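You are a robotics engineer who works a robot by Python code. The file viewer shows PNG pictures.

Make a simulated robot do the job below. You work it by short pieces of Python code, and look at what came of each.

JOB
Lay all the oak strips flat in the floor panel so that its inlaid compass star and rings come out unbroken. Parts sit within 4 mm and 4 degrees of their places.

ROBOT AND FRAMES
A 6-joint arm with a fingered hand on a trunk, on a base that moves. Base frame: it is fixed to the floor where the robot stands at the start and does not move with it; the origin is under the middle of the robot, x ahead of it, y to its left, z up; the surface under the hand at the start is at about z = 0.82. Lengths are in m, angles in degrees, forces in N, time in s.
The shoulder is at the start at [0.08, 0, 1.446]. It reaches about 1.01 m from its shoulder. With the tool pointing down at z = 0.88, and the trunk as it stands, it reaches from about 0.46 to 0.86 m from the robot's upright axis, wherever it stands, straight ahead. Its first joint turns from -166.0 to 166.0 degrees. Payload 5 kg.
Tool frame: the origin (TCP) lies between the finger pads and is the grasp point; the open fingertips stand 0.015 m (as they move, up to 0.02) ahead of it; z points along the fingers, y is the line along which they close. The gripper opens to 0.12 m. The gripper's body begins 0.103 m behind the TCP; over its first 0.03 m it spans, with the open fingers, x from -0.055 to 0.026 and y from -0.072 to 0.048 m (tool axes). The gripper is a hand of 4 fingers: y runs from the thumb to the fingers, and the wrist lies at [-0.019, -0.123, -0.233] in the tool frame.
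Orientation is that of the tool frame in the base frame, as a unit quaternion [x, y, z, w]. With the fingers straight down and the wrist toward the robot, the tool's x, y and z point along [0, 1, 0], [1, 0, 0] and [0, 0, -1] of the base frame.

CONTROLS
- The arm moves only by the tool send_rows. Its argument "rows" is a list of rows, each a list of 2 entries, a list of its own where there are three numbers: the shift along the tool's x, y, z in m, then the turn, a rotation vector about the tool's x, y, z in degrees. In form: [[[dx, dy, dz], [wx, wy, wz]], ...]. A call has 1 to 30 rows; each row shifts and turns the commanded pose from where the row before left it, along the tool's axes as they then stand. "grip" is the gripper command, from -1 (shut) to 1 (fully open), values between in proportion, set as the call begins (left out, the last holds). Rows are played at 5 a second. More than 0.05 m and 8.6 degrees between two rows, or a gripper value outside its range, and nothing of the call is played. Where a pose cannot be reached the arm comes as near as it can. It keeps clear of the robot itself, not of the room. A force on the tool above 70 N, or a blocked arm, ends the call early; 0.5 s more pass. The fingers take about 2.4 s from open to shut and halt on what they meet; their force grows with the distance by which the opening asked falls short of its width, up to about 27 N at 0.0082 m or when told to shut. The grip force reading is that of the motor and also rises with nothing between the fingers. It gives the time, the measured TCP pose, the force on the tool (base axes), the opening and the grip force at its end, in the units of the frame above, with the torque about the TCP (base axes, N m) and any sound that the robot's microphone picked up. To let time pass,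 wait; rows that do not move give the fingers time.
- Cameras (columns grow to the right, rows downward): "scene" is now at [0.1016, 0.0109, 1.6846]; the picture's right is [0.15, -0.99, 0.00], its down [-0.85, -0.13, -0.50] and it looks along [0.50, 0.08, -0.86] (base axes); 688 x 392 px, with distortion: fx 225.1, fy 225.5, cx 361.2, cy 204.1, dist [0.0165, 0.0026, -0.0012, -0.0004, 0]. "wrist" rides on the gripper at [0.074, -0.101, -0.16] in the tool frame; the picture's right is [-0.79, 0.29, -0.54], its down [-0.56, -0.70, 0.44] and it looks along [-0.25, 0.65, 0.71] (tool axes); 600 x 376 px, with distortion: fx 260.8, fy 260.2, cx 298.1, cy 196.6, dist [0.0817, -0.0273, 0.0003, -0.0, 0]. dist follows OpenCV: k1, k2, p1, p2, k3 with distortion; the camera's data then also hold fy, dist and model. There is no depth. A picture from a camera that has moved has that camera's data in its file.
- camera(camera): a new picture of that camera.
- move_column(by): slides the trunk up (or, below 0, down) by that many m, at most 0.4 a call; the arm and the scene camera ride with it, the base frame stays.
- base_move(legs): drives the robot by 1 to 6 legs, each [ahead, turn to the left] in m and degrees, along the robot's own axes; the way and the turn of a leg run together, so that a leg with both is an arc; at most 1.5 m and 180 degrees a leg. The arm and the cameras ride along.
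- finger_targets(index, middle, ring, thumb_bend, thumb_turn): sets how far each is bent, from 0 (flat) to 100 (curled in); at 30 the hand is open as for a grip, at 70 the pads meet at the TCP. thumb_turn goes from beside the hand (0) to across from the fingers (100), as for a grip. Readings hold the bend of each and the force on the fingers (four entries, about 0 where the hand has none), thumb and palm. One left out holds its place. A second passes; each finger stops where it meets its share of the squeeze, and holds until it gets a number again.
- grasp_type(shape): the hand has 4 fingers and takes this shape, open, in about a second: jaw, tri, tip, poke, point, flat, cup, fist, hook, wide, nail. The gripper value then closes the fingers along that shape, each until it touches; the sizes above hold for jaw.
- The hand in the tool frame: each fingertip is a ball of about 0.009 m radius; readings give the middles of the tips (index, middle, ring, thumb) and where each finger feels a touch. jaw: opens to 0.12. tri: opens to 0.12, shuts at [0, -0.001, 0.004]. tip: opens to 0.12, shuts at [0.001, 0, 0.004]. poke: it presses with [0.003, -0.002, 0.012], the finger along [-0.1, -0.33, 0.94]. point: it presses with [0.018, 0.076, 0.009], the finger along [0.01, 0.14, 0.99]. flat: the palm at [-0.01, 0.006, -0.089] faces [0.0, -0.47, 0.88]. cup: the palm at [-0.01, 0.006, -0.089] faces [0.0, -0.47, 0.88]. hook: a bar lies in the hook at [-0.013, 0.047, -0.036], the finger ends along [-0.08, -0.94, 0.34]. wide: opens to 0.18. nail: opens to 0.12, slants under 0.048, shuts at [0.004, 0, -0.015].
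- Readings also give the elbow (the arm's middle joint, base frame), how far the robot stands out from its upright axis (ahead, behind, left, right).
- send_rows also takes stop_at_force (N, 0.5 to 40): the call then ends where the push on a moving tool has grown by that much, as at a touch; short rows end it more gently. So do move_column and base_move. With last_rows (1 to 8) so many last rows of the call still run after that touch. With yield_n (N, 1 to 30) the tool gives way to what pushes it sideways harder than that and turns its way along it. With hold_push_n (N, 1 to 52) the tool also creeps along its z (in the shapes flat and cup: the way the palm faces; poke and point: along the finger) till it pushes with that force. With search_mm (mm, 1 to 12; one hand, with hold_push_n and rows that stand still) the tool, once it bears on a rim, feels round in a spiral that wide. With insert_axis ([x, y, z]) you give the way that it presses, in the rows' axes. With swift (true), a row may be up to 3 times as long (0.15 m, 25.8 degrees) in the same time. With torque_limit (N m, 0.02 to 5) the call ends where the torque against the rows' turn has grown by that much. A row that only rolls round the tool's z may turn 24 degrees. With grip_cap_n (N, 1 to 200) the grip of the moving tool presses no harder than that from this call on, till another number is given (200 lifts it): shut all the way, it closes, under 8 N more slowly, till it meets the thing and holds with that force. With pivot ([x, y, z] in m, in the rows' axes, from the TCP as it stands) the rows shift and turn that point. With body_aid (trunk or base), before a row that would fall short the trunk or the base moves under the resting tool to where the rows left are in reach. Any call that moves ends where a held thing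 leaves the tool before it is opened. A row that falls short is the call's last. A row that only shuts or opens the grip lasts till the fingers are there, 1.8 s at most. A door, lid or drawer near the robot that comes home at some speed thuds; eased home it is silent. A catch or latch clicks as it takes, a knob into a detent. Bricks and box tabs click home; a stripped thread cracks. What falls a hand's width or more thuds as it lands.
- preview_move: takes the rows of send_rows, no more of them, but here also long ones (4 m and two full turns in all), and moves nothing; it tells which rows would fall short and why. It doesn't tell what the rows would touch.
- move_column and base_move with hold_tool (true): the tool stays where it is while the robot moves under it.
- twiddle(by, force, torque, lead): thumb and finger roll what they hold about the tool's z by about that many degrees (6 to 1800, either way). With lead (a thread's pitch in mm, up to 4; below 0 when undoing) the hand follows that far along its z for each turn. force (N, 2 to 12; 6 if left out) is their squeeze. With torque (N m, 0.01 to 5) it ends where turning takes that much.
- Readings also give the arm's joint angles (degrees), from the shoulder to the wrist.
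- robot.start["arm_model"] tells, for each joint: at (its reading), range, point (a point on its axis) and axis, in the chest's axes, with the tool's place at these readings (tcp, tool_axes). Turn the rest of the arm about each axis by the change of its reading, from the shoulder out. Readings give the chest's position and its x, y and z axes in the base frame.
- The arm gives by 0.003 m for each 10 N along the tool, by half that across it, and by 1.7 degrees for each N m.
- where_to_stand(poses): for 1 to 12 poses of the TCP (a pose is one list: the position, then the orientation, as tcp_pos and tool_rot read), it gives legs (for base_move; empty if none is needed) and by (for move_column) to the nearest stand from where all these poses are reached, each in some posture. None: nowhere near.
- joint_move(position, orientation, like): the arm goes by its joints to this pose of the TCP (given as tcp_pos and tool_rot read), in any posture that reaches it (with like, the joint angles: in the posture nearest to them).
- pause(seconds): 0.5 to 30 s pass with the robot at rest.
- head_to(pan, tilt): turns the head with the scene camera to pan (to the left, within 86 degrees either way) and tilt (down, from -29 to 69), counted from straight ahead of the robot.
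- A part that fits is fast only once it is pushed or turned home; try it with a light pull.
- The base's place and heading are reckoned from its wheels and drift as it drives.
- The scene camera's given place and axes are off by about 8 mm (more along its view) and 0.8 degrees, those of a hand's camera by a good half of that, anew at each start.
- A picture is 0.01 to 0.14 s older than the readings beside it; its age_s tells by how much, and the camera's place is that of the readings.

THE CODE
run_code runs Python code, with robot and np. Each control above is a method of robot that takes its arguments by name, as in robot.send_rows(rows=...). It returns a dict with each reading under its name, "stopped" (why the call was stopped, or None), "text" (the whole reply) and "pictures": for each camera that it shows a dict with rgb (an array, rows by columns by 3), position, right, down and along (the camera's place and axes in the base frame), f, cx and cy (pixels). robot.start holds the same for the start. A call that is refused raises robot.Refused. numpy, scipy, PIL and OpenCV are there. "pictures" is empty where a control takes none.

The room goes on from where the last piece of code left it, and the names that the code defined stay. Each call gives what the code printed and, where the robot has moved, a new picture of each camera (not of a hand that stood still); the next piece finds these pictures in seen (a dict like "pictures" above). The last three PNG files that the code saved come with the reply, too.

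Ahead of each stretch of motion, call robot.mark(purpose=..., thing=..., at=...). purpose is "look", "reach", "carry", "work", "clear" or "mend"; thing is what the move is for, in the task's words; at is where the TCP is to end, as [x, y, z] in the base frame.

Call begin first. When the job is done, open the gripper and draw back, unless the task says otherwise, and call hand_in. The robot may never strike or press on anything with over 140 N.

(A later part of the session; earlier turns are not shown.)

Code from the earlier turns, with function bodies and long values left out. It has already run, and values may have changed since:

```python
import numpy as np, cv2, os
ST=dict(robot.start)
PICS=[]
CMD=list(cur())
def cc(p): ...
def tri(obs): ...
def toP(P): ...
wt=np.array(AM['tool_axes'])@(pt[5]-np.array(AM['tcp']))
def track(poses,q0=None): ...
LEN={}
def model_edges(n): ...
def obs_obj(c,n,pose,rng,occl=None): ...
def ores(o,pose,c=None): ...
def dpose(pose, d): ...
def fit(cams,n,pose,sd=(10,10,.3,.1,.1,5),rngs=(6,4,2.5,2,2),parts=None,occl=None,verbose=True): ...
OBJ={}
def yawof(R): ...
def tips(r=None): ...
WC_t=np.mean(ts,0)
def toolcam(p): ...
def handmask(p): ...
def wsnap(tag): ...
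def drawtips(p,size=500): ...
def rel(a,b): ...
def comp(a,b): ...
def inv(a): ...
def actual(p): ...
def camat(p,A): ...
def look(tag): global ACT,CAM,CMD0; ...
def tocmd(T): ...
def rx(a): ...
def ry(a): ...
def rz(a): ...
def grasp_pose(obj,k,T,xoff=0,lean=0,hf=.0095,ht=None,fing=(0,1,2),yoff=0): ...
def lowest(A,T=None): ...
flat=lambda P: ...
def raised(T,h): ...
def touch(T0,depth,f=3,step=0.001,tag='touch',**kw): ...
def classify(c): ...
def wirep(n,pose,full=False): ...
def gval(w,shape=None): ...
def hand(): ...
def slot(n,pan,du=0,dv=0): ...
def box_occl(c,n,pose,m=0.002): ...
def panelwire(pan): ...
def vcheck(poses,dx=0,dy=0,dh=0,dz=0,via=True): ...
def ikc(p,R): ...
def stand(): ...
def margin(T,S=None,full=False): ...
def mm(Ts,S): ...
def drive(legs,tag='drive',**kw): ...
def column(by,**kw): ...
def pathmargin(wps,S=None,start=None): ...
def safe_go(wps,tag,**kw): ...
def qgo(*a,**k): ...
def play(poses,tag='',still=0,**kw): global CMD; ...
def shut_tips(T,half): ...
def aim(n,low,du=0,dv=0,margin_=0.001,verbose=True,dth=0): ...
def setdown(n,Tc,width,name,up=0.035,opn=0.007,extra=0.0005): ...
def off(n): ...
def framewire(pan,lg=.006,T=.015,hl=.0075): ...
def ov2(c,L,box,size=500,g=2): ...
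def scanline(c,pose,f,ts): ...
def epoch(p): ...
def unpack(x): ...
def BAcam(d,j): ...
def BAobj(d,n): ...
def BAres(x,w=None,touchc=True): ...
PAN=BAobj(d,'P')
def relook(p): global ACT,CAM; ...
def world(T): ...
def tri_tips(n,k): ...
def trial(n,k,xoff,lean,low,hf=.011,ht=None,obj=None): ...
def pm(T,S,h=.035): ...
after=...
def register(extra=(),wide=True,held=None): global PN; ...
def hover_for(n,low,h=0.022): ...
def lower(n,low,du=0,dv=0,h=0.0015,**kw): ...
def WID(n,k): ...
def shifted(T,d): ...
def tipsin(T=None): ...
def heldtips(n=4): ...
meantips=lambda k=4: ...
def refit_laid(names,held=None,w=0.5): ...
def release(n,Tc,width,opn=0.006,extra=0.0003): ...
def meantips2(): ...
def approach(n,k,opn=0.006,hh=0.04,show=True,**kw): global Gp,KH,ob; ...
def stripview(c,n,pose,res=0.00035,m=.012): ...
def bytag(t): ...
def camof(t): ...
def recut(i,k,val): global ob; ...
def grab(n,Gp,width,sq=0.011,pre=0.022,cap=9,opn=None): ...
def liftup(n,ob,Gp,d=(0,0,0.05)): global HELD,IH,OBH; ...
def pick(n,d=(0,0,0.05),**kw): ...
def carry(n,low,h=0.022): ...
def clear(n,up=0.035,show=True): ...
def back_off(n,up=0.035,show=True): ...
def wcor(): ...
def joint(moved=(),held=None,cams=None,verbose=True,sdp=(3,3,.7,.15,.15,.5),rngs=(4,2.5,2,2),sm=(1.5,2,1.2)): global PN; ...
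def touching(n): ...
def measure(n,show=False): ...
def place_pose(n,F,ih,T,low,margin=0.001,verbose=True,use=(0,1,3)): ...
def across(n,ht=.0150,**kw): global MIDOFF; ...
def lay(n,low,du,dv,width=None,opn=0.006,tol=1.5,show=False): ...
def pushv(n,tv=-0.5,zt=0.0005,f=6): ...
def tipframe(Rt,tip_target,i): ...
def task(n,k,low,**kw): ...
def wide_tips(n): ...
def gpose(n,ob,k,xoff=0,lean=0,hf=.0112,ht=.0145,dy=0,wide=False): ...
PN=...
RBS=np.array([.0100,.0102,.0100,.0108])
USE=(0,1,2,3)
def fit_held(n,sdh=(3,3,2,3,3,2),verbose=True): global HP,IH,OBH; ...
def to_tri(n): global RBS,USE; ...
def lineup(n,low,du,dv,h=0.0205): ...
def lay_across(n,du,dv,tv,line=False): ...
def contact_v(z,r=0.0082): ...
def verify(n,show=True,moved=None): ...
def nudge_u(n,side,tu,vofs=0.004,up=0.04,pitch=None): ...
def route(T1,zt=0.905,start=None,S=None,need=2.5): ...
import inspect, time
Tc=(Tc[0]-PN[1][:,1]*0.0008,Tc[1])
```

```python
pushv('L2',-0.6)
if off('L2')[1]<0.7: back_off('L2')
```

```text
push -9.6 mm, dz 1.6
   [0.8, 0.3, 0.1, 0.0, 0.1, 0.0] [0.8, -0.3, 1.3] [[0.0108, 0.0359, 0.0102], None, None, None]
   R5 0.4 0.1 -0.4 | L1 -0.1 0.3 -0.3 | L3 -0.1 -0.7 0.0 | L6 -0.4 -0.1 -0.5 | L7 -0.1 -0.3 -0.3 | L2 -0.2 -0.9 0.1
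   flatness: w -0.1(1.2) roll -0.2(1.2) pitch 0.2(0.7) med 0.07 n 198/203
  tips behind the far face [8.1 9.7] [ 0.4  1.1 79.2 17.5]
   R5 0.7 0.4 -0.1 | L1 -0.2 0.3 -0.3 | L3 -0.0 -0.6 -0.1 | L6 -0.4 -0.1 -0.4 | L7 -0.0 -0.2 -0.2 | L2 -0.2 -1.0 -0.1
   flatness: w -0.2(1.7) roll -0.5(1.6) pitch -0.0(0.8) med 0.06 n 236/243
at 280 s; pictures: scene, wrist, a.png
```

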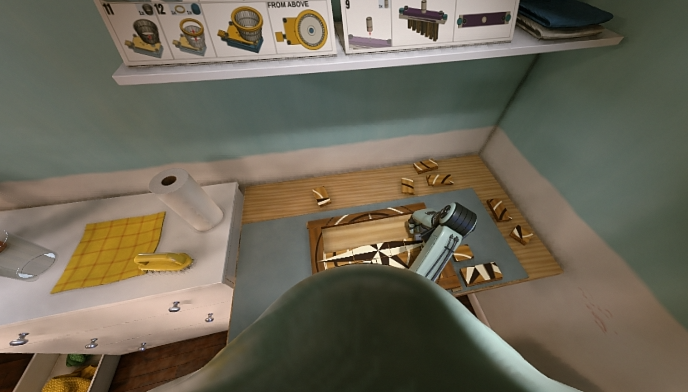

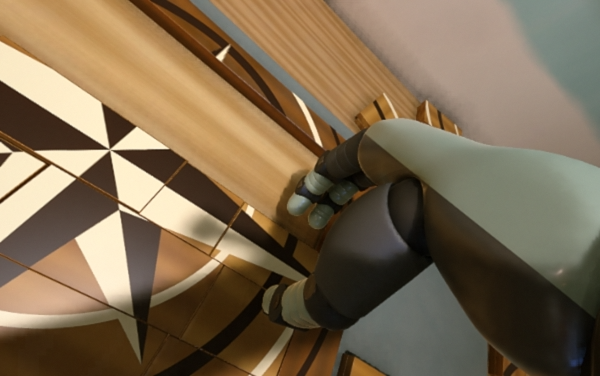

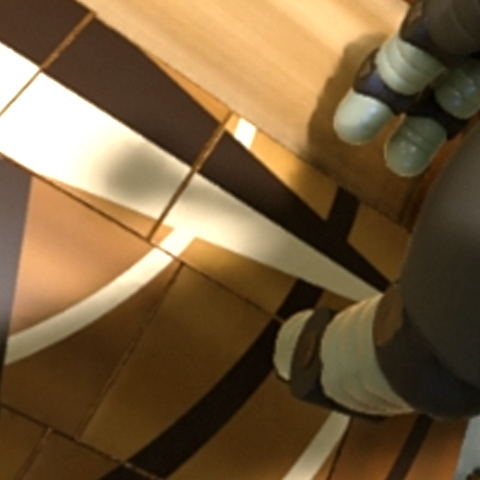

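```python
print(ST['text'][:1800])
for n in ['R3','R8','R10','R2','R4','F1','R9','R7']:
    o=world(OBJ[n]);print(n,np.round(o[0],3),round(yawof(o[1]),1),'slot',np.round(slot(n,world(PAN))[0],3))
print(stand())
```

```text
t: 279.8
tcp_pos: [0.4487, -0.0844, 0.9054]
tool_rot: [0.663, 0.742, -0.077, -0.055]
wrist_force: [-0.4, 0.5, -0.6]
wrist_torque: [0.02, 0.02, 0.02]
gripper_width: 0.062
grasp_force: 0.1
shape: tri
bend: [49.0, 49.0, 95.0, 49.0, 100.0]
finger forces: [0.0, 0.0, 0.1, 0.0, 0.1, 0.0]
fingertips: [[0.0113, 0.0399, 0.0047], [-0.0122, 0.041, 0.0034], [-0.0339, -0.0076, -0.0657], [0.001, -0.0412, 0.0028]]
joint angles: [37.7, 9.0, 0.0, 114.1, 19.9, -103.9, -42.7]
elbow: [0.1517, 0.1076, 1.0028]
joints allow a turn about the tool's z of: [110.0, -20.0]
trunk travel left (down, up): [-0.679, 0.161]
robot x, y, heading: [-0.0033, 0.1828, -6.3]
stands out: [0.565, 0.296, 0.338, 0.338]
chest position: [-0.0012, 0.1838, 1.4001]
chest axes: [[0.9942, -0.1074, 0.0], [0.1074, 0.9942, 0.0001], [0.0, -0.0001, 1.0]]
head pan, tilt: [-0.1, 55.1]
stops so far: 2
R3 [ 0.757 -0.123  0.837] -100.9 slot [0.475 0.228 0.858]
R8 [ 0.462 -0.533  0.837] 128.8 slot [0.482 0.153 0.858]
R10 [ 0.319 -0.293  0.849] -174.3 slot [0.492 0.053 0.858]
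R2 [ 0.882 -0.246  0.837] -165.4 slot [ 0.505 -0.072  0.858]
R4 [ 0.779 -0.289  0.837] -2.8 slot [0.533 0.218 0.858]
F1 [0.733 0.281 0.837] -71.6 slot [0.544 0.11  0.858]
R9 [ 0.4   -0.252  0.849] 5.8 slot [0.552 0.026 0.858]
R7 [ 0.586 -0.496  0.837] 90.7 slot [ 0.562 -0.066  0.858]
[-0.0012  0.1838 -6.1656  1.4001]
at 280 s; pictures: none, as the robot has not moved
```

```python
import itertools,pickle
opts={}
def tk(n,k,low,**kw):
    global USE,RBS
    if kw.get('wide'):
        o=world(OBJ[n]);g=gpose(n,o,k,**kw);T=wide_tips(n);rb=RBS;RBS=np.array([.01,.0102,.01,.0108])
        p=place_pose(n,slot(n,world(PAN)),rel(g,o),T,low,verbose=False,use=(0,1,2,3));RBS=rb;return g,p
    return task(n,k,low,**kw)
for n in ['R3','R8','R10','R2']:
    for k in (0,90,-90,180):
        lows={0:['v+'],180:['v+'],90:['u+','u-',None],-90:['u+','u-',None]}[k]
        for low in lows:
            kw={}
            if k%180: kw=dict(xoff=-0.012,lean=3.5,hf=.013,wide=True) if LEN[n]>0.114 else dict(xoff=.003)
            if k==180: kw=dict(hf=.0175,ht=.015)
            opts[n,k,low]=tk(n,k,low,**kw)
for n in ['R4','F1','R9','R7']:
    for k in (0,90,-90,180):
        for low in ([None] if k%180==0 else ['u+','u-',None]):
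            kw={}
            if k%180: kw=dict(xoff=-0.012,lean=3.5,hf=.013,wide=True) if LEN[n]>0.114 else dict(xoff=.003)
            else: kw=dict(hf=.0175,ht=.015,dy=0)
            opts[n,k,low]=tk(n,k,low,**kw)
S0=stand()
for key,(g,p) in opts.items():
    out=[]
    for z in (1.40,1.47,1.55):
        S=S0.copy();S[3]=z;out.append((pm(g,S),pm(p,S)))
    print(key,'yaw %.0f -> %.0f'%(yawof(g[1]),yawof(p[1])),out)
```

```text
('R3', 0, 'v+') yaw -101 -> 6 [(-11, 9), (-17, 12), (-26, 12)]
('R3', 90, 'u+') yaw -11 -> 96 [(34, -5), (9, 2), (-13, 12)]
('R3', 90, 'u-') yaw -11 -> 96 [(34, -7), (9, 3), (-13, 15)]
('R3', 90, None) yaw -11 -> 96 [(34, -7), (9, 2), (-13, 12)]
('R3', -90, 'u+') yaw 169 -> -84 [(-38, -10), (-43, 0), (-50, 12)]
('R3', -90, 'u-') yaw 169 -> -84 [(-38, -10), (-43, -2), (-50, 7)]
('R3', -90, None) yaw 169 -> -84 [(-38, -11), (-43, -2), (-50, 9)]
('R3', 180, 'v+') yaw 79 -> -174 [(-28, -37), (-34, -25), (-42, -8)]
('R8', 0, 'v+') yaw 129 -> 6 [(-53, 9), (-58, 14), (-65, 13)]
('R8', 90, 'u+') yaw -141 -> 96 [(-22, -10), (-28, -3), (-36, 7)]
('R8', 90, 'u-') yaw -141 -> 96 [(-22, -10), (-28, 0), (-36, 12)]
('R8', 90, None) yaw -141 -> 96 [(-22, -11), (-28, -3), (-36, 8)]
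('R8', -90, 'u+') yaw 39 -> -84 [(-38, -6), (-43, 5), (-51, 17)]
('R8', -90, 'u-') yaw 39 -> -84 [(-38, -3), (-43, 4), (-51, 13)]
('R8', -90, None) yaw 39 -> -84 [(-38, -5), (-43, 4), (-51, 15)]
('R8', 180, 'v+') yaw -51 -> -174 [(-6, -36), (-12, -25), (-21, -7)]
('R10', 0, 'v+') yaw -174 -> 6 [(-8, 10), (1, 21), (14, 21)]
('R10', 90, 'u+') yaw -84 -> 96 [(10, -16), (21, -8), (21, 3)]
('R10', 90, 'u-') yaw -84 -> 96 [(10, -15), (21, -6), (21, 6)]
('R10', 90, None) yaw -84 -> 96 [(10, -17), (21, -8), (21, 3)]
('R10', -90, 'u+') yaw 96 -> -84 [(-14, 6), (-7, 16), (-16, 22)]
('R10', -90, 'u-') yaw 96 -> -84 [(-14, 10), (-7, 18), (-16, 21)]
('R10', -90, None) yaw 96 -> -84 [(-14, 7), (-7, 16), (-16, 21)]
('R10', 180, 'v+') yaw 6 -> -174 [(13, -32), (22, -21), (25, -8)]
('R2', 0, 'v+') yaw -165 -> 6 [(-66, 13), (-70, 25), (-77, 32)]
('R2', 90, 'u+') yaw -75 -> 96 [(-30, -14), (-36, -4), (-44, -9)]
('R2', 90, 'u-') yaw -75 -> 96 [(-30, -13), (-36, -3), (-44, 10)]
('R2', 90, None) yaw -75 -> 96 [(-30, -15), (-36, -5), (-44, 8)]
('R2', -90, 'u+') yaw 105 -> -84 [(-67, 10), (-71, 20), (-78, 31)]
('R2', -90, 'u-') yaw 105 -> -84 [(-67, 10), (-71, 24), (-78, 25)]
('R2', -90, None) yaw 105 -> -84 [(-67, 11), (-71, 23), (-78, 28)]
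('R2', 180, 'v+') yaw 15 -> -174 [(-33, -22), (-39, -9), (-46, -15)]
('R4', 0, None) yaw -3 -> 6 [(-17, 9), (-23, 10), (-31, 10)]
('R4', 90, 'u+') yaw 87 -> 96 [(-52, -5), (-57, 2), (-64, 12)]
('R4', 90, 'u-') yaw 87 -> 96 [(-52, -6), (-57, 3), (-64, 14)]
('R4', 90, None) yaw 87 -> 96 [(-52, -7), (-57, 2), (-64, 12)]
('R4', -90, 'u+') yaw -93 -> -84 [(-21, -3), (-27, 6), (-35, 17)]
('R4', -90, 'u-') yaw -93 -> -84 [(-21, -2), (-27, 5), (-35, 15)]
('R4', -90, None) yaw -93 -> -84 [(-21, -4), (-27, 5), (-35, 15)]
('R4', 180, None) yaw 177 -> -174 [(-56, -31), (-61, -20), (-68, -6)]
('F1', 0, None) yaw -72 -> 6 [(20, 9), (-6, 15), (-15, 15)]
('F1', 90, 'u+') yaw 18 -> 96 [(21, -8), (35, 0), (25, 12)]
('F1', 90, 'u-') yaw 18 -> 96 [(21, -7), (35, 2), (25, 14)]
('F1', 90, None) yaw 18 -> 96 [(21, -9), (35, 0), (25, 11)]
('F1', -90, 'u+') yaw -162 -> -84 [(-24, 0), (-30, 10), (-37, 21)]
('F1', -90, 'u-') yaw -162 -> -84 [(-24, 4), (-30, 11), (-37, 21)]
('F1', -90, None) yaw -162 -> -84 [(-24, 1), (-30, 9), (-37, 20)]
('F1', 180, None) yaw 108 -> -174 [(-13, -30), (-19, -19), (-28, -3)]
('R9', 0, None) yaw 6 -> 6 [(16, 10), (28, 22), (29, 22)]
('R9', 90, 'u+') yaw 96 -> 96 [(-11, -9), (-6, 0), (-14, -9)]
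('R9', 90, 'u-') yaw 96 -> 96 [(-11, -8), (-6, 2), (-14, 14)]
('R9', 90, None) yaw 96 -> 96 [(-11, -10), (-6, -1), (-14, 11)]
('R9', -90, 'u+') yaw -84 -> -84 [(11, 4), (25, 14), (26, 26)]
('R9', -90, 'u-') yaw -84 -> -84 [(11, 12), (25, 20), (26, 29)]
('R9', -90, None) yaw -84 -> -84 [(11, 7), (25, 16), (26, 27)]
('R9', 180, None) yaw -174 -> -174 [(-11, -26), (-1, -14), (-8, -7)]
('R7', 0, None) yaw 91 -> 6 [(-59, 13), (-64, 26), (-70, 31)]
('R7', 90, 'u+') yaw -179 -> 96 [(-47, -6), (-52, -7), (-59, -16)]
('R7', 90, 'u-') yaw -179 -> 96 [(-47, -7), (-52, 3), (-59, 12)]
('R7', 90, None) yaw -179 -> 96 [(-47, -8), (-52, 2), (-59, -8)]
('R7', -90, 'u+') yaw 1 -> -84 [(-27, 11), (-33, 21), (-41, 33)]
('R7', -90, 'u-') yaw 1 -> -84 [(-27, 13), (-33, 26), (-41, 36)]
('R7', -90, None) yaw 1 -> -84 [(-27, 14), (-33, 23), (-41, 34)]
('R7', 180, None) yaw -89 -> -174 [(-14, -18), (-21, -6), (-29, -12)]
at 280 s; pictures: none, as the robot has not moved
```

```python
seenS=[]
for p in PICS:
    s=p['st'].get('robot x, y, heading');z=p['st'].get('chest position')
    if s and (not seenS or np.abs(np.array(s)-seenS[-1][0]).dot([1,1,.01])>0.01): seenS.append((np.array(s),z[2],p['tag']))
for s in seenS: print(s)
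cand=[('R3',90,'u+'),('R3',0,'v+'),('R8',90,'u+'),('R8',90,None),('R8',-90,'u+'),('R8',0,'v+'),('R10',90,'u+'),('R10',-90,'u+'),('R10',0,'v+'),('R2',90,'u-'),('R2',90,None),('R4',0,None),('F1',0,None),('F1',90,'u+'),('R9',0,None),('R9',-90,None),('R7',-90,'u-'),('R7',-90,None)]
t0=time.time()
G=[(x,y,h) for x in np.arange(-0.15,0.14,0.035) for y in np.arange(-0.25,0.36,0.05) for h in (-60,-30,0,30)]
Z=(1.36,1.42,1.48,1.55)
RES={}
for c in cand:
    g,p=opts[c]
    RES[c]=np.array([[[margin(g,np.array([*s,z])),margin(p,np.array([*s,z]))] for z in Z] for s in G if s[2]==0])
print(time.time()-t0)
G0=[s for s in G if s[2]==0]
xs=sorted(set(s[0] for s in G0));ys=sorted(set(s[1] for s in G0))
for c in cand:
    R=RES[c];same=R.min(2).max(1).reshape(len(xs),len(ys));free=R.max(1).min(1).reshape(len(xs),len(ys))
    print(c,' (same height | any height); cols y',np.round(ys[0],2),'..',np.round(ys[-1],2))
    for i in (2,4,5,6,7,8):
        print('  x %.2f '%xs[i],' '.join('%3d'%v if v>-1 else '  .' for v in same[i]),' | ',' '.join('%3d'%v if v>-1 else '  .' for v in free[i]))
```

```text
10    0   .   .   .   .   .   0   3   .   .   .   .   .  |    0   .   .   .   .   .   0   5   .   .   .   .   .
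  x 0.13    .   .   .   .   .   .   .   .   .   .   .   .   .  |    .   .   .   .   .   .   .   .   .   .   .   .   .
('R10', 0, 'v+')  (same height | any height); cols y -0.25 .. 0.35
  x -0.08    .   .   .   .   1   5  10  12   9   6   6   .   .  |    .   .   .   .   1   5  10  12   9   6   6   .   .
  x -0.01    .   .   .   .   .   2   6  11  18  11   9   6   .  |    .   .   .   .   .   2   6  11  18  11   9   9   .
  x 0.03    .   .   .   .   .   2   6  10  14  13  18  15   .  |    .   .   .   .   .   2   6  10  14  13  18  16   .
  x 0.06    .   .   .   .   0   2   2   4   8  12  16  14   5  |    .   .   .   .   0   2   6   7  11  13  16  14  15
  x 0.10    .   .   .   .   .   .   .   .   2   8  13  15   3  |    .   .   .   .   0   1   1   1   5  10  13  15  13
  x 0.13    .   .   .   .   .   .   .   .   .   3   9  14  14  |    .   .   .   0   0   .   .   0   1   6  11  14  17
('R2', 90, 'u-')  (same height | any height); cols y -0.25 .. 0.35
  x -0.08    .   .   .   .   .   .   .   .   .   .   .   .   .  |    .   .   .   .   .   .   .   .   .   .   .   .   .
  x -0.01    .   .   .   .   .   .   .   .   .   .   .   .   .  |    .   .   .   .   .   .   .   .   .   .   .   .   .
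  x 0.03    .   .   .   .   .   .   .   .   .   .   .   .   .  |    .   .   .   .   .   .   .   .   .   .   .   .   .
  x 0.06    .   .   .   .   .   .   .   .   .   .   .   .   .  |    .   .   6   .   .   .   .   .   .   .   .   .   .
  x 0.10    0   4   1   .   .   .   .   .   .   .   .   .   .  |   19  18  17  16  13  10   8   .   .   .   .   .   .
  x 0.13    8  11  10   5   2   .   .   .   .   .   .   .   .  |   13  11  10  11  12   9   6   5   4   .   .   .   .
('R2', 90, None)  (same height | any height); cols y -0.25 .. 0.35
  x -0.08    .   .   .   .   .   .   .   .   .   .   .   .   .  |    .   .   .   .   .   .   .   .   .   .   .   .   .
  x -0.01    .   .   .   .   .   .   .   .   .   .   .   .   .  |    .   .   .   .   .   .   .   .   .   .   .   .   .
  x 0.03    .   .   .   .   .   .   .   .   .   .   .   .   .  |    .   .   .   .   .   .   .   .   .   .   .   .   .
  x 0.06    .   .   .   .   .   .   .   .   .   .   .   .   .  |    .   .   6   .   .   .   .   .   .   .   .   .   .
  x 0.10    0   4   0   .   .   .   .   .   .   .   .   .   .  |   19  18  17  12   9   6   3   .   .   .   .   .   .
  x 0.13    9  11   7   2   .   .   .   .   .   .   .   .   .  |   12  11  11  11   7   4   1   0   0   .   .   .   .
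('R4', 0, None)  (same height | any height); cols y -0.25 .. 0.35
  x -0.08   21  16  11   8   .   .   .   .   .   .   .   .   .  |   28  29  29  21   .   .   .   .   .   .   .   .   .
  x -0.01   36  32  29  21  14  13   1   .   .   .   .   .   .  |   36  34  30  28  24  20  16   .   .   .   .   .   .
  x 0.03   33  30  27  23  19  14  12   1   .   .   .   .   .  |   35  31  27  23  19  15  12   9   .   .   .   .   .
  x 0.06   31  27  24  19  15  12   7   2   1   .   .   .   .  |   31  27  24  19  15  12   7   2   1   .   .   .   .
  x 0.10   27  24  20  16  13   7   1   0   .   .   .   .   .  |   27  24  20  16  13   7   1   0   .   .   .   .   .
  x 0.13   24  21  18  13  10   4   1   .   .   .   .   .   .  |   24  21  18  13  10   4   1   .   .   .   .   .   .
('F1', 0, None)  (same height | any height); cols y -0.25 .. 0.35
  x -0.08    .   .   .   .   .   .   .   .   .   .   .   6   8  |    .   .   .   .   .   .   .   .   .   .   .  16  21
  x -0.01    .   .   .   .   .   .   .   1  13  13  13  19  23  |    .   .   .   .   .   .   .  14  15  17  21  25  29
  x 0.03    .   .   .   .   .   .   1   9  10  13  15  19  23  |    .   .   .   .   .   .   9   9  10  13  15  19  24
  x 0.06    .   .   .   .   .   1   2   2   4   7  12  15  19  |    .   .   .   .   .   4   2   2   4   7  12  15  19
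  x 0.10    .   .   .   .   1   2   0   0   1   2   7  12  16  |    .   .   .   .   2   2   0   0   1   2   7  12  16
  x 0.13    .   .   .   1   1   .   .   .   .   1   3   9  13  |    .   .   .   4   1   .   .   .   .   1   3   9  13
('F1', 90, 'u+')  (same height | any height); cols y -0.25 .. 0.35
  x -0.08    .   .   .   .  11   7  11   9   7   7   9   2   .  |    .   .   .   .  14  22  20  18  17   7   9   2   .
  x -0.01    .   .  10  17  14  16  12  12  18  18   6   9   1  |    .   .  25  28  29  26  22  20  19  18   6   9   1
  x 0.03    .   8  18  19  18  14  19  16  14  14  15   3   7  |    .  24  27  31  27  23  19  16  14  14  15   3   7
  x 0.06    7  17  19  22  21  21  17  14  11   9   9  12   0  |   19  28  34  30  25  21  17  14  11   9   9  12   0
  x 0.10   16  15  26  22  24  20  15  11   8   6   5   6  10  |   30  32  30  28  24  20  15  11   8   6   5   6  10
  x 0.13   15  24  22  21  20  19  14   9   6   3   2   2   4  |   29  26  23  21  20  19  14   9   6   3   2   2   4
('R9', 0, None)  (same height | any height); cols y -0.25 .. 0.35
  x -0.08    1   3   7  11  16  21  25  29  33  29  30  21  13  |    1   3   7  11  16  21  25  29  33  34  31  27  13
  x -0.01    .   .   0   4   9  14  16  18  21  25  27  20   9  |    .   .   0   4   9  14  16  18  21  25  29  31  29
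  x 0.03    .   .   .   1   7  10  11  13  15  19  24  26  18  |    .   .   .   2   7  10  11  13  15  19  24  27  28
  x 0.06    .   .   .   1   4   3   4   8  12  14  19  23  16  |    .   .   .   2   4   3   4   8  12  14  19  23  24
  x 0.10    .   .   .   1   1   0   1   2   7  12  15  20  15  |    .   .   .   1   1   0   2   2   7  12  15  20  22
  x 0.13    .   .   0   .   .   .   .   0   2   8  13  17  14  |    .   .   0   .   .   .   .   0   2   8  13  17  19
('R9', -90, None)  (same height | any height); cols y -0.25 .. 0.35
  x -0.08   10  14  18  19  21  23  26  30  33  37  37  34  27  |   10  14  18  19  21  23  26  30  33  37  37  39  33
  x -0.01    9   6   5   5   8  11  15  20  24  28  32  36  31  |    9   6   5   6   8  12  15  20  24  28  32  36  37
  x 0.03    3   0   .   0   1   6  11  15  20  24  28  32  29  |    3   0   1   1   2   6  11  15  20  24  28  32  33
  x 0.06    .   .   .   .   .   1   6  12  17  21  23  26  29  |    .   .   .   .   0   1   7  12  17  21  23  26  29
  x 0.10    .   .   .   .   .   .   3   9  14  15  17  20  24  |    .   .   .   .   .   0   3   9  14  15  17  20  24
  x 0.13    .   .   .   .   .   .   1   7   9  11  13  14  19  |    .   .   .   .   .   .   2   7   9  11  13  14  19
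('R7', -90, 'u-')  (same height | any height); cols y -0.25 .. 0.35
  x -0.08   17  15  15   9   6   .   .   .   .   .   .   .   .  |   17  15  15  26  29   .   .   .   .   .   .   .   .
  x -0.01   19  17  18  10  14  10   .   .   .   .   .   .   .  |   19  17  18  20  23  26   .   .   .   .   .   .   .
  x 0.03   14  13  15  17  12   9   3   .   .   .   .   .   .  |   14  13  15  17  20  24  22   .   .   .   .   .   .
  x 0.06    9  10  12  15  10  14  12   .   .   .   .   .   .  |    9  10  12  15  18  23  23   .   .   .   .   .   .
  x 0.10    6   7   9  12  16  13  11   1   .   .   .   .   .  |    6   7   9  12  16  18  16  14   .   .   .   .   .
  x 0.13    3   4   6  10  14  10   9   1   .   .   .   .   .  |    3   4   6  10  14  11   9   9   .   .   .   .   .
('R7', -90, None)  (same height | any height); cols y -0.25 .. 0.35
  x -0.08   14  16  14   8   6   .   .   .   .   .   .   .   .  |   14  24  26  26  28   .   .   .   .   .   .   .   .
  x -0.01   17  17  18  10  13   8   .   .   .   .   .   .   .  |   17  17  18  20  22  26   .   .   .   .   .   .   .
  x 0.03   13  13  15  17  11   7   3   .   .   .   .   .   .  |   13  13  15  17  20  24  22   .   .   .   .   .   .
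  x 0.06   10  11  13  15  10  13  10   .   .   .   .   .   .  |   10  11  13  15  19  23  23   .   .   .   .   .   .
  x 0.10    7   8  10  14  18  13   9   1   .   .   .   .   .  |    7   8  10  14  18  16  16  14   .   .   .   .   .
  x 0.13    4   6   8  12  12   9   9   1   .   .   .   .   .  |    4   6   8  12  12   9   9  12   .   .   .   .   .
at 280 s; pictures: none, as the robot has not moved
```

```python
for s in seenS: print(s)
for c in cand[:8]:
    R=RES[c];same=R.min(2).max(1).reshape(len(xs),len(ys));free=R.max(1).min(1).reshape(len(xs),len(ys))
    print(c,' (same height | any height); cols y',np.round(ys[0],2),'..',np.round(ys[-1],2))
    for i in (2,4,5,6,7,8):
        print('  x %.2f '%xs[i],' '.join('%3d'%v if v>-1 else '  .' for v in same[i]),' | ',' '.join('%3d'%v if v>-1 else '  .' for v in free[i]))
```

```text
(array([ 0.0001,  0.0019, -0.    ]), 1.4463, 'start')
(array([-0.0408, -0.    ,  0.4   ]), 1.4457, 'back')
(array([0.0729, 0.0015, 0.1   ]), 1.4461, 'hoverR1')
(array([ 0.013, -0.002,  0.1  ]), 1.5548, 'overR1')
(array([ 0.1392, -0.0005, -0.1   ]), 1.4387, 'hoverR5')
(array([ -0.0644,   0.1899, -48.6   ]), 1.5565, 'backR5')
(array([-0.0033,  0.1827, -6.3   ]), 1.4002, 'standC')
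('R3', 90, 'u+')  (same height | any height); cols y -0.25 .. 0.35
  x -0.08   20  25  25  23  22  19  11   4   .   .   .   .   .  |   29  27  27  27  27  28  31  22   .   .   .   .   .
  x -0.01   36  33  31  29  28  23  18  14   3   0   .   .   .  |   36  39  39  39  37  32  27  22  18  14  12   .   .
  x 0.03   33  31  33  33  31  27  21  13   8   3   .   .   .  |   36  35  35  33  31  29  26  21  16  12   9   6   .
  x 0.06   38  34  30  27  24  22  21  20  15   2   .   .   .  |   38  34  30  27  24  22  21  20  15  10   7   4   2
  x 0.10   33  28  24  21  17  15  14  14  14   9   .   .   .  |   33  28  24  21  17  15  14  14  14   9   4   1   0
  x 0.13   28  24  19  15  11   8   7   7   9   7   2   .   .  |   28  24  19  15  11   8   7   7   9   7   2   0   .
('R3', 0, 'v+')  (same height | any height); cols y -0.25 .. 0.35
  x -0.08    .   .   .   .   .   .   .   .   .   .   .   .   .  |    .   .   .   .   .   .   .   .   .   .   .   .   .
  x -0.01    .   .   .   .   .   .   .   .   .   .   .   .   .  |    .   .   .   .   .   .   .   .   .   .   .   .   .
  x 0.03    .   .   7   4   3   9   7   1   1   1   .   .   .  |    .   .  13  13  14  17  13  12  10   9   .   .   .
  x 0.06    8   8  16  14  13  13  10   6   3   2   1   1   .  |    8   8  16  16  17  13  10   6   3   2   3   6   .
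  x 0.10   11   9  19  18  14  11   5   1   1   0   1   1   1  |   11   9  19  18  14  11   5   1   1   0   1   1   5
  x 0.13   16  14  14  15  11   7   1   0   .   .   .   0   1  |   16  14  14  15  13   7   1   0   .   .   .   0   1
('R8', 90, 'u+')  (same height | any height); cols y -0.25 .. 0.35
  x -0.08   12  17  20  19  10   .   .   .   .   .   .   .   .  |   12  17  20  19  16   .   .   .   .   .   .   .   .
  x -0.01   19  24  25  22  21  10   0   .   .   .   .   .   .  |   19  24  25  22  21  23  19   .   .   .   .   .   .
  x 0.03   17  22  27  24  20  15   4   .   .   .   .   .   .  |   17  22  27  24  26  23  18   .   .   .   .   .   .
  x 0.06   17  21  25  24  21  14   3   .   .   .   .   .   .  |   17  21  25  24  23  22  17  12   .   .   .   .   .
  x 0.10   17  21  20  18  16  14   8   .   .   .   .   .   .  |   17  21  20  18  16  16  16  10   .   .   .   .   .
  x 0.13   17  18  14  11   9   9   7   .   .   .   .   .   .  |   17  18  14  11   9   9  10   9   4   .   .   .   .
('R8', 90, None)  (same height | any height); cols y -0.25 .. 0.35
  x -0.08   12  17  20  18   7   .   .   .   .   .   .   .   .  |   12  17  20  19  16   .   .   .   .   .   .   .   .
  x -0.01   19  24  25  22  19   7   .   .   .   .   .   .   .  |   19  24  25  22  21  23  19   .   .   .   .   .   .
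  x 0.03   17  22  27  24  19  14   3   .   .   .   .   .   .  |   17  22  27  24  26  23  20   .   .   .   .   .   .
  x 0.06   17  21  25  25  21  14   2   .   .   .   .   .   .  |   17  21  25  25  22  21  19  15   .   .   .   .   .
  x 0.10   17  21  22  18  16  14   9   .   .   .   .   .   .  |   17  21  22  18  16  14  13  14   .   .   .   .   .
  x 0.13   17  21  16  13  11   7   6   .   .   .   .   .   .  |   17  21  17  13  11   7   6   8   9   .   .   .   .
('R8', -90, 'u+')  (same height | any height); cols y -0.25 .. 0.35
  x -0.08   20  14  10   0   .   .   .   .   .   .   .   .   .  |   20  14  24  20   7   .   .   .   .   .   .   .   .
  x -0.01   23  18  15   3   .   .   .   .   .   .   .   .   .  |   23  18  16  14  14   .   .   .   .   .   .   .   .
  x 0.03   19  15  13   1   .   .   .   .   .   .   .   .   .  |   19  15  13  12  12  13   .   .   .   .   .   .   .
  x 0.06   15  12  10   0   0   .   .   .   .   .   .   .   .  |   15  12  10  10  10  12   .   .   .   .   .   .   .
  x 0.10   12   9   8   8   .   .   .   .   .   .   .   .   .  |   12   9   8   8   9  10   .   .   .   .   .   .   .
  x 0.13   10   7   6   6   .   .   .   .   .   .   .   .   .  |   10   7   6   6   7   9   .   .   .   .   .   .   .
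('R8', 0, 'v+')  (same height | any height); cols y -0.25 .. 0.35
  x -0.08    .   .   .   .   .   .   .   .   .   .   .   .   .  |    .   .   .   .   .   .   .   .   .   .   .   .   .
  x -0.01    4   .   .   .   .   .   .   .   .   .   .   .   .  |    4   .   .   .   .   .   .   .   .   .   .   .   .
  x 0.03    .   0   .   .   .   .   .   .   .   .   .   .   .  |    .   0   .   .   .   .   .   .   .   .   .   .   .
  x 0.06    0   .   .   .   .   .   .   .   .   .   .   .   .  |    0   .   .   .   .   .   .   .   .   .   .   .   .
  x 0.10    0   .   .   .   .   .   .   .   .   .   .   .   .  |    0   .   .   .   .   .   .   .   .   .   .   .   .
  x 0.13    .   .   .   .   .   .   .   .   .   .   .   .   .  |    .   .   .   .   .   .   .   .   .   .   .   .   .
('R10', 90, 'u+')  (same height | any height); cols y -0.25 .. 0.35
  x -0.08    5   3   3   5   8  12  17  19   7   8   0   6   2  |    5   3   3   5   8  12  17  19   7   8   0   6   2
  x -0.01    .   .   .   .   .   4   9  11  10  11  11   2   .  |    .   .   .   .   0   4   9  11  10  11  11   2   .
  x 0.03    .   .   .   .   .   1   7   8   6   6   8   .   2  |    .   .   .   .   .   2   7   8   6   6   8   .   2
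  x 0.06    .   .   .   .   .   0   5   5   3   2   3   7   .  |    .   .   .   .   .   0   5   5   3   2   3   7   .
  x 0.10    .   .   .   .   .   0   5   3   1   0   0   2   8  |    .   .   .   .   .   0   5   3   1   0   0   2   8
  x 0.13    .   .   .   .   .   2   5   1   .   .   .   .   2  |    .   .   .   .   .   2   5   1   .   .   .   .   2
('R10', -90, 'u+')  (same height | any height); cols y -0.25 .. 0.35
  x -0.08    .   6   4   4   5   9   0   8   .   .   .   .   .  |    8   6   4   4   5   9   0   8   .   .   .   .   .
  x -0.01    5   2   0   0   0   2   6   .   .   .   .   .   .  |    5   2   0   0   0   2   6   .   .   .   .   .   .
  x 0.03    4   0   .   .   .   0   3  12   3   3   .   .   .  |    4   0   .   .   .   0   3  12   3   3   .   .   .
  x 0.06    2   0   .   .   .   .   1   8   0   .   .   .   .  |    2   0   .   .   .   .   1   8   0   .   .   .   .
  x 0.10    0   .   .   .   .   .   0   3   .   .   .   .   .  |    0   .   .   .   .   .   0   5   .   .   .   .   .
  x 0.13    .   .   .   .   .   .   .   .   .   .   .   .   .  |    .   .   .   .   .   .   .   .   .   .   .   .   .
at 280 s; pictures: none, as the robot has not moved
```

```python
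J={'R3':tk('R3',90,'u+',xoff=.003),'R2':tk('R2',90,'u-',xoff=.003,lean=14,hf=.0105,ht=.0145),'R2m':tk('R2',90,'u-',xoff=.003,lean=-14,hf=.0105,ht=.0145),
 'R10':tk('R10',90,'u-',xoff=-0.012,lean=3.5,hf=.013,wide=True),'R8':tk('R8',90,None,xoff=.003,hf=.015,ht=.017),
 'R4':tk('R4',0,None,hf=.0175,ht=.017,dy=0),'F1':tk('F1',90,None,xoff=.003),'F1a':tk('F1',0,None,hf=.0175,ht=.017,dy=0),'R9':tk('R9',0,None,hf=.0175,ht=.017,dy=0),'R7':tk('R7',-90,'u-',xoff=.003)}
for k in('R2','R2m'):
    g=J[k][0];print(k,'camera (u,v,w)',np.round((g[0]+g[1]@WC_t-PN[0])@PN[1],3),'wrist',np.round((g[0]+g[1]@wt-PN[0])@PN[1],3))
Z=np.array([1.32,1.36,1.40,1.44,1.48,1.52,1.555])
keys=['R3','R2','R10','R8','R4','F1','R9','R7']
out=[]
t0=time.time()
for x in (0.0,0.025,0.05,0.075,0.10):
  for y in (-0.03,0.0,0.03,0.06,0.09,0.12):
    for h in (-45,-30,-15,0,15):
        M={k:np.array([[margin(T,np.array([x,y,h,z])) for z in Z] for T in J[k]]) for k in keys}
        free=[M[k].max(1).min() for k in keys];same=[M[k].min(0).max() for k in keys]
        out.append((min(free),x,y,h,np.round(free),np.round(same)))
out.sort(key=lambda a:-a[0]);print(keys,time.time()-t0)
for o in out[:25]: print('%.1f'%o[0],o[1:4],o[4].astype(int),o[5].astype(int))
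```

```text
R2 camera (u,v,w) [0.252 0.428 0.152] wrist [0.247 0.318 0.201]
R2m camera (u,v,w) [0.24  0.507 0.116] wrist [0.229 0.431 0.21 ]
['R3', 'R2', 'R10', 'R8', 'R4', 'F1', 'R9', 'R7'] 30.352266788482666
8.1 (0.05, 0.06, 15) [24  8 11 18  9 18 10 23] [ 24 -12  11  -3   9  18  10   3]
8.0 (0.05, 0.09, 0) [22  8 10 17  8 17  9 18] [ 22 -12  10  -3   8  17   9  -5]
7.9 (0.05, 0.03, 15) [24  8  9 20  9 19  9 26] [ 24 -11   9   5   9  19   9  10]
7.8 (0.05, 0.12, -30) [24  9  8 18 10 18 11 20] [ 21 -13   7  -2   9  18  11  -4]
7.7 (0.025, 0.03, 15) [27  8 10 21 14 21 13 28] [ 23 -14  10   1   9  21  13   4]
7.5 (0.025, 0.06, 0) [26  8  9 20 12 20 13 27] [ 22 -14   8   0   9  20  13   4]
7.4 (0.05, 0.06, 0) [24  8  7 20  9 19  9 26] [ 24 -11   7   4   9  19   9  10]
6.9 (0.05, 0.12, -15) [22  8 10 16  9 16 10  7] [ 21 -13  10  -6   9  16  10  -5]
6.9 (0.025, 0.0, 15) [30 11  7 23 16 23 12 27] [ 26 -13   7   8  16  18  12   9]
6.7 (0.05, 0.09, -15) [24  8  7 19  9 18  9 25] [ 24 -11   6  -2   9  18   9   3]
6.5 (0.05, 0.0, 15) [25  8  7 23 12 21  9 26] [ 25 -10   7  13  12  21   9  13]
6.0 (0.05, 0.12, -45) [24  8  6 20 13 20 13 25] [ 22 -14   6  -1   9  20  13   4]
5.8 (0.075, 0.12, -30) [20  6  6 17  9 17  8 21] [ 20 -12   5  -3   9  17   8   2]
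5.7 (0.075, 0.03, 15) [19  6  9 18  7 18  6 21] [ 19 -10   9  10   7  18   6  10]
5.4 (0.075, 0.09, -15) [19  6  5 18  7 17  6 21] [ 19 -11   5   3   7  17   6  10]
5.2 (0.075, 0.06, 0) [18  5  7 18  6 17  5 20] [ 18 -10   7   4   6  17   5  10]
5.0 (0.025, 0.03, 0) [29 10  5 23 15 22 12 28] [ 25 -13   5   7  15  20  12  10]
4.7 (0.075, 0.0, 15) [20  6  7 18  9 20  5 22] [20 -9  7 13  9 20  5 12]
4.6 (0.075, 0.12, -15) [19  6  9 16  5 15  8 20] [ 19 -13   9  -5   5  15   8  -5]
4.5 (0.025, 0.06, -15) [28 11  4 22 14 22 12 27] [ 24 -14   4   7  14  20  12  11]
4.2 (0.075, 0.06, 15) [19  6 11 17  4 16  8 21] [ 19 -12  11   2   4  16   8   2]
3.9 (0.075, -0.03, 15) [21  7  4 19 11 23  4 22] [21 -8  3 19 11 23  4 13]
3.8 (0.05, 0.03, 0) [24  8  4 22 11 21  9 26] [ 24 -10   4  12  11  21   9  13]
3.7 (0.025, -0.03, 15) [31 11  4 25 18 25 12 25] [ 29 -12   4  16  17  20  12  11]
3.6 (0.05, -0.03, 15) [26  9  4 24 15 24  9 24] [26 -9  3 16 15 23  9 14]
at 280 s; pictures: none, as the robot has not moved
```

```python
Z=np.arange(1.28,1.561,0.02)
def table(S3,keys,J=J):
    print('stand',S3,'\n      z   ',' '.join('%4.2f'%z for z in Z))
    for k in keys:
        for T,l in zip(J[k],('pick ','place')):
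            print('%-4s'%k,l,' '.join('%4d'%pm(T,np.array([*S3,z])) for z in Z))
table((0.06,0.05,5),keys)
table((0.05,0.05,0),keys)
```

```text
stand (0.06, 0.05, 5) 
      z    1.28 1.30 1.32 1.34 1.36 1.38 1.40 1.42 1.44 1.46 1.48 1.50 1.52 1.54 1.56
R3   pick    -2    1    4    7   11   15   18   22   26   30   34   38   43   38   31
R3   place  -13   -9   -6   -2    0    2    4    7    9   11   13   15   18   20   21
R2   pick    18   21   26   29   24   17   -5   -7   -9  -11  -13  -15  -17  -19  -22
R2   place  -37  -35  -32  -30  -27  -25  -22  -20  -17  -14  -11   -8   -5   -2    2
R10  pick   -15  -11   -7   -3    2    6    8    7    7    7    7    7    7    7    7
R10  place  -28  -26  -24  -21  -19  -16  -14  -11   -8   -6   -3    0    3    6    9
R8   pick     7    9   11   13   16   18   21   24   20   10   -6   -8  -11  -13  -15
R8   place  -19  -17  -15  -13  -10   -8   -5   -3    0    2    5    8   10   13   16
R4   pick     9   13   16   20   24   28   32   34   29   22   12   -6   -8  -11  -13
R4   place  -14  -11   -7   -3    1    5    9    8    7    6    5    5    5    5    5
F1   pick    -4    0    3    6   10   13   17   21   25   29   33   37   41   42   36
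F1   place  -19  -17  -15  -13  -11   -9   -6   -4   -2    1    3    6    9   11   14
R9   pick   -13   -9   -6   -2    2    6   10   13   15   15   15   15   15   15   15
R9   place  -14  -11   -7   -3    1    5    8    7    6    5    5    4    4    4    4
R7   pick    17   21   24   28   29   24   18   -5   -7   -9  -11  -13  -15  -17  -20
R7   place  -12   -9   -5   -1    2    5    7    9   12   14   16   19   21   22   23
stand (0.05, 0.05, 0) 
      z    1.28 1.30 1.32 1.34 1.36 1.38 1.40 1.42 1.44 1.46 1.48 1.50 1.52 1.54 1.56
R3   pick    -2    1    5    8   12   15   19   23   27   31   35   39   41   36   29
R3   place  -12   -9   -5   -2    1    3    5    7   10   12   14   16   19   21   23
R2   pick    19   23   27   25   19   10   -6   -8  -10  -12  -14  -16  -18  -21  -23
R2   place  -36  -34  -31  -29  -27  -24  -21  -19  -16  -13  -10   -7   -4   -1    2
R10  pick   -15  -11   -7   -3    2    6    6    6    5    5    5    5    5    5    6
R10  place  -27  -25  -23  -21  -18  -15  -13  -10   -8   -5   -2    1    4    6    9
R8   pick     6    8   11   13   15   18   21   23   20    9   -6   -9  -11  -13  -16
R8   place  -18  -16  -14  -12   -9   -7   -5   -2    1    3    6    8   11   14   16
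R4   pick    10   13   17   21   24   28   32   32   26   19   -5   -7   -9  -11  -14
R4   place  -14  -10   -7   -3    1    5    9   10    9    8    8    8    8    8    8
F1   pick    -3    1    4    7   11   15   18   22   26   30   34   38   42   38   32
F1   place  -18  -16  -14  -12  -10   -8   -5   -3   -1    2    4    7   10   12   15
R9   pick   -13   -9   -6   -2    2    6   10   13   16   15   15   15   15   15   15
R9   place  -14  -10   -7   -3    1    5    9    8    7    7    6    6    6    6    6
R7   pick    17   20   24   28   30   25   18    8   -6   -8  -10  -13  -15  -17  -19
R7   place  -12   -8   -5   -1    2    4    7    9   11   14   16   18   21   23   25
at 280 s; pictures: none, as the robot has not moved
```

```python
for lean,xo in((14,.003),(10,.010),(7,.012)):
    g,p=tk('R2',90,'u-',xoff=xo,lean=lean,hf=.0105,ht=.0145)
    print('lean',lean,'cam v %.3f'%((g[0]+g[1]@WC_t-PN[0])@PN[1])[1])
    for S3 in((.05,.05,0),(.05,0,15),(.05,.02,5),(.03,0,15),(.07,0,15),(.025,-.03,15),(.075,.02,10)):
        print('  ',S3,'pick',[int(pm(g,np.array([*S3,z]))) for z in(1.34,1.38,1.40,1.42)],'place',[margin(raised(p,h),np.array([*S3,1.558]),True) for h in(0,.035)],'R10',[margin(raised(T,h),np.array([*S3,1.558]),True)[0] for T in J['R10'] for h in(0,.035)])
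```

```text
lean 14 cam v 0.428
   (0.05, 0.05, 0) pick [25, 10, -6, -8] place [(np.float64(8.2), 'pitch'), (np.float64(2.1), 'pitch')] R10 [np.float64(6.2), np.float64(5.5), np.float64(14.3), np.float64(9.1)]
   (0.05, 0, 15) pick [28, 16, -5, -7] place [(np.float64(8.7), 'pitch'), (np.float64(2.7), 'pitch')] R10 [np.float64(6.6), np.float64(6.0), np.float64(16.3), np.float64(11.1)]
   (0.05, 0.02, 5) pick [28, 16, -5, -7] place [(np.float64(8.4), 'pitch'), (np.float64(2.4), 'pitch')] R10 [np.float64(4.7), np.float64(4.0), np.float64(15.8), np.float64(10.6)]
   (0.03, 0, 15) pick [14, -7, -8, -10] place [(np.float64(10.6), 'pitch'), (np.float64(4.4), 'pitch')] R10 [np.float64(6.8), np.float64(6.2), np.float64(17.0), np.float64(11.8)]
   (0.07, 0, 15) pick [25, 28, 23, 14] place [(np.float64(7.0), 'pitch'), (np.float64(1.2), 'pitch')] R10 [np.float64(6.8), np.float64(6.3), np.float64(15.6), np.float64(10.5)]
   (0.025, -0.03, 15) pick [16, -6, -8, -10] place [(np.float64(11.4), 'pitch'), (np.float64(5.4), 'pitch')] R10 [np.float64(3.8), np.float64(3.0), np.float64(19.2), np.float64(14.0)]
   (0.075, 0.02, 10) pick [25, 30, 24, 17] place [(np.float64(6.3), 'pitch'), (np.float64(0.5), 'pitch')] R10 [np.float64(6.7), np.float64(6.2), np.float64(14.5), np.float64(9.4)]
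lean 10 cam v 0.434
   (0.05, 0.05, 0) pick [21, -5, -7, -9] place [(np.float64(9.6), 'pitch'), (np.float64(3.7), 'pitch')] R10 [np.float64(6.2), np.float64(5.5), np.float64(14.3), np.float64(9.1)]
   (0.05, 0, 15) pick [24, 9, -6, -8] place [(np.float64(10.2), 'pitch'), (np.float64(4.4), 'pitch')] R10 [np.float64(6.6), np.float64(6.0), np.float64(16.3), np.float64(11.1)]
   (0.05, 0.02, 5) pick [25, 10, -6, -8] place [(np.float64(9.9), 'pitch'), (np.float64(4.1), 'pitch')] R10 [np.float64(4.7), np.float64(4.0), np.float64(15.8), np.float64(10.6)]
   (0.03, 0, 15) pick [-5, -8, -10, -11] place [(np.float64(12.0), 'pitch'), (np.float64(6.0), 'pitch')] R10 [np.float64(6.8), np.float64(6.2), np.float64(17.0), np.float64(11.8)]
   (0.07, 0, 15) pick [27, 25, 19, 8] place [(np.float64(8.7), 'pitch'), (np.float64(3.0), 'pitch')] R10 [np.float64(6.8), np.float64(6.3), np.float64(15.6), np.float64(10.5)]
   (0.025, -0.03, 15) pick [8, -8, -9, -11] place [(np.float64(12.9), 'pitch'), (np.float64(7.0), 'pitch')] R10 [np.float64(3.8), np.float64(3.0), np.float64(19.2), np.float64(14.0)]
   (0.075, 0.02, 10) pick [26, 27, 21, 11] place [(np.float64(8.0), 'pitch'), (np.float64(2.2), 'pitch')] R10 [np.float64(6.7), np.float64(6.2), np.float64(14.5), np.float64(9.4)]
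lean 7 cam v 0.441
   (0.05, 0.05, 0) pick [14, -7, -8, -10] place [(np.float64(10.6), 'pitch'), (np.float64(4.8), 'pitch')] R10 [np.float64(6.2), np.float64(5.5), np.float64(14.3), np.float64(9.1)]
   (0.05, 0, 15) pick [18, -6, -7, -9] place [(np.float64(11.3), 'pitch'), (np.float64(5.6), 'pitch')] R10 [np.float64(6.6), np.float64(6.0), np.float64(16.3), np.float64(11.1)]
   (0.05, 0.02, 5) pick [19, -6, -7, -9] place [(np.float64(11.0), 'pitch'), (np.float64(5.3), 'pitch')] R10 [np.float64(4.7), np.float64(4.0), np.float64(15.8), np.float64(10.6)]
   (0.03, 0, 15) pick [-6, -9, -11, -13] place [(np.float64(12.9), 'pitch'), (np.float64(7.1), 'pitch')] R10 [np.float64(6.8), np.float64(6.2), np.float64(17.0), np.float64(11.8)]
   (0.07, 0, 15) pick [29, 20, 11, -6] place [(np.float64(9.9), 'pitch'), (np.float64(4.3), 'pitch')] R10 [np.float64(6.8), np.float64(6.3), np.float64(15.6), np.float64(10.5)]
   (0.025, -0.03, 15) pick [-6, -9, -11, -12] place [(np.float64(13.9), 'pitch'), (np.float64(8.2), 'pitch')] R10 [np.float64(3.8), np.float64(3.0), np.float64(19.2), np.float64(14.0)]
   (0.075, 0.02, 10) pick [29, 22, 14, -5] place [(np.float64(9.1), 'pitch'), (np.float64(3.5), 'pitch')] R10 [np.float64(6.7), np.float64(6.2), np.float64(14.5), np.float64(9.4)]
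at 280 s; pictures: none, as the robot has not moved
```

```python
MIDOFF=0
approach('R3',90,xoff=.003,hh=0.045)
legs=[[0,-63],[0.165,0],[0,75]]
print(after(legs))
T=tuple(CMD)
for i in range(3):
    for f in (.25,.5,.75,1):
        S=after(legs[:i]+[[legs[i][0]*f,legs[i][1]*f]]);print(np.round(S,3),margin(T,S,True))
```

```text
t 281.8 tcp [0.7559, -0.1256, 0.8816] yaw -11.0 z [-0.025  0.005 -1.   ] F [-0.7, -0.6, 0.4] w 0.0922 gf 0.1 base [-0.0033, 0.1828, -6.3] stop None
Traceback (most recent call last):
  File "code65", line 8, in approach
    ob,info=fit([CAM],n,world(OBJ[n]));Gp=gpose(n,ob,k,**kw)
            ~~~^^^^^^^^^^^^^^^^^^^^^^^
  File "code23", line 54, in fit
    r=F(d);J=np.stack([(F(d+np.eye(6)[i]*1e-3)-r)/1e-3 for i in range(6)],1)
  File "code23", line 52, in <lambda>
    F=lambda d:np.concatenate([ores(o,pp(d,o['n'])) for o in O]);w0=np.concatenate([o['w'] for o in O])
                               ~~~~^^^^^^^^^^^^^^^^
  File "code23", line 42, in ores
    c=c or o['c'];return ((proj(c,pose[0]+o['q']@pose[1].T)-o['uv'])*o['nn']).sum(1)-o['pol']*(G['bw'] if c['cam']=='wrist' else G['bs'])
                                                                                               ~^^^^^^
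TypeError: list indices must be integers or slices, not str
at 282 s; pictures: scene, wrist
```

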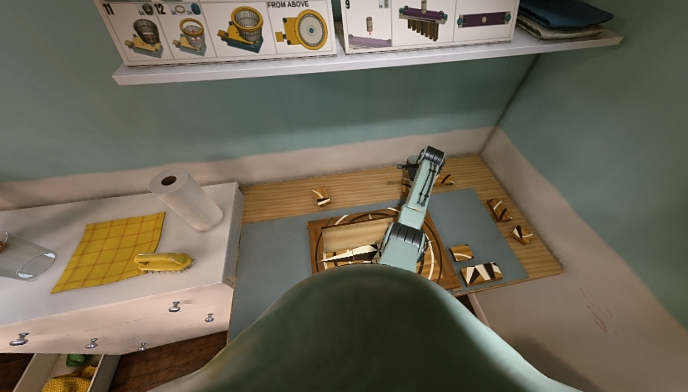

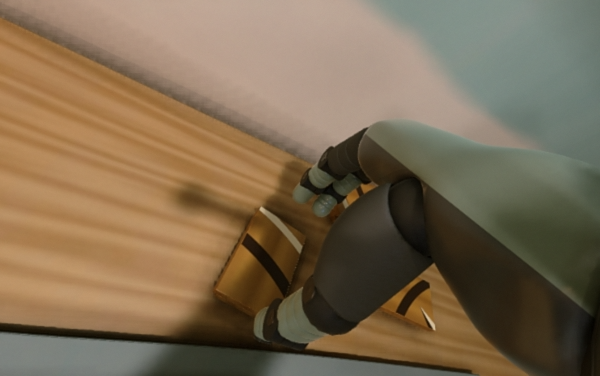

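```python
import linecache,re,dis,types
_src={k:''.join(v[2]) for k,v in linecache.cache.items() if k.startswith('code') and len(v)>2}
print(len(_src))
_ks=sorted(_src,key=lambda s:int(re.sub(r'\D','',s) or 0))
for _k in _ks:
    for _l in _src[_k].split('\n'):
        if re.search(r'(?<![A-Za-z_0-9])G(?![A-Za-z_0-9])',_l): print(_k,':',_l[:260])
def _gl(co):
    s={i.argval for i in dis.get_instructions(co) if i.opname=='LOAD_GLOBAL'}
    for c_ in co.co_consts:
        if isinstance(c_,types.CodeType): s|=_gl(c_)
    return s
_use={}
for _k,_v in list(globals().items()):
    if isinstance(_v,types.FunctionType):
        for _g in _gl(_v.__code__): _use.setdefault(_g,[]).append(_k)
for _g in 'J Z xs ys out keys opts cand RES R M T S g p names table tk legs im r f c o k n x y h t0 S0 S3 same free G0 lean xo s z i key kw low lows seenS fn G l a'.split():
    if _g in _use: print(_g,_use[_g])
```

```text
113
code17 : G=dict(r1a=.104,r1b=.112,r2a=.158,r2b=.170,r3a=.198,r3b=.208,r4a=.231,r4b=.239,LE=.232,LN=.176,vu=.033,vv=.031,LD=.142,rD=.050,
code17 : def lab(u,v,G=G):
code17 :     for k,c in((1,1),(2,2),(3,1),(4,2)): L[(r>G['r%da'%k])&(r<G['r%db'%k])]=c
code17 :     a=(au+av)/2**.5;b=(av-au)/2**.5;h=G['rD']/2**.5
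code17 :     m=(np.abs(b)<h*(G['LD']-a)/(G['LD']-h))
code17 :     ew=av*G['vu']<au*G['vv']
code17 :     m=ew&(av<G['vv']*(G['LE']-au)/(G['LE']-G['vu']));L[m]=np.where(u*v>0,2,1)[m]
code17 :     m=(~ew)&(au<G['vu']*(G['LN']-av)/(G['LN']-G['vv']));L[m]=np.where(u*v<0,2,1)[m]
code17 :     U,Vv=np.meshgrid(us,vs);T=np.array([.55,1,0],np.float32)[lab(U,Vv+(row-2)*G['pitch'])]
code17 :     vc=(s[3]-2)*G['pitch'];m=(U>s[4])&(U<s[5])&(np.abs(Vv-vc)<.0285);R=Robj(s[2])
code18 : def segs(G):
code18 :     S=[];d=G['LD']/2**.5
code18 :             val=(su*G['vu'],sv*G['vv']);tip=(su*d,sv*d)
code18 :             S+=[(val,(su*G['LE'],0)),(val,(0,sv*G['LN'])),((0,0),val),(val,tip),((su*G['rD'],0),tip),((0,sv*G['rD']),tip)]
code18 :         S+=[((0,0),(su*G['LE'],0)),((0,0),(0,su*G['LN']))]
code18 : def curve(G,cid,t):
code18 :     S=segs(G);out=np.zeros((len(cid),2));m=cid<8
code18 :     r=np.array([G[k] for k in RN])[cid[m]]
code18 : def pattern_edges(G,step=0.002):
code18 :         a=np.arange(0,2*np.pi,step/G[k]);cid+=[i]*len(a);t+=list(a)
code18 :     for i,s in enumerate(segs(G)):
code18 :     cid=np.array(cid);t=np.array(t);q=curve(G,cid,t);T=curve(G,cid,t+1e-4)-q;T/=np.linalg.norm(T,axis=1)[:,None]
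code18 :     la=lab(*(q-N*2e-4).T,G);lb=lab(*(q+N*2e-4).T,G)
code18 :         ok&=(lab(*(q-N*dn+T*dt).T,G)==la)&(lab(*(q+N*dn+T*dt).T,G)==lb)
code18 : G.update(FW=.055,FV=.040,bw=0.2,bs=0.2)
code18 : X=dict(G)
code23 : G=dict((k,float(v)) for k,v in X.items() if '.' not in k and k[0]!='e');G['A']=.2005;G['B']=.143
code23 : EP=pattern_edges(G,0.0015)
code23 :     if n=='P': rs=[(-G['A'],G['A'],-G['B'],G['B']),(-G['A']-G['FW'],G['A']+G['FW'],-G['B']-G['FV'],G['B']+G['FV'])];m=inside(rs[1],EP['q'],.002)&~inside(rs[0],EP['q'],-.002)
code23 :             l=lab(*(qq+N*.0005).T,G);ok=np.ones(len(s),bool)
code23 :             for dt in(-.0015,.0015):ok&=lab(*(qq+N*.0015+t*dt).T,G)==l
code23 :     c=c or o['c'];return ((proj(c,pose[0]+o['q']@pose[1].T)-o['uv'])*o['nn']).sum(1)-o['pol']*(G['bw'] if c['cam']=='wrist' else G['bs'])
code44 :     A,B=G['A'],G['B'];L=[]
code45 : for j,f in[(4,lambda t:np.c_[np.full(30,-G['A']),np.linspace(-.12,.12,30),np.full(30,-t)]),(4,lambda t:np.c_[np.linspace(-.18,-.1,30),np.full(30,G['B']),np.full(30,-t)]),(3,lambda t:np.c_[np.linspace(.05,.17,30),np.full(30,G['B']),np.full(30,-t)])]:
code106 : G=[(x,y,h) for x in np.arange(-0.15,0.14,0.035) for y in np.arange(-0.25,0.36,0.05) for h in (-60,-30,0,30)]
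code106 :     RES[c]=np.array([[[margin(g,np.array([*s,z])),margin(p,np.array([*s,z]))] for z in Z] for s in G if s[2]==0])
code106 : G0=[s for s in G if s[2]==0]
code112 :         if re.search(r'(?<![A-Za-z_0-9])G(?![A-Za-z_0-9])',_l): print(_k,':',_l[:260])
code112 : for _g in 'J Z xs ys out keys opts cand RES R M T S g p names table tk legs im r f c o k n x y h t0 S0 S3 same free G0 lean xo s z i key kw low lows seenS fn G l a'.split():
Z ['table']
names ['BAobj', 'BAres']
G ['fit0', 'model_edges', 'ores', 'framewire']
at 282 s; pictures: none, as the robot has not moved
```

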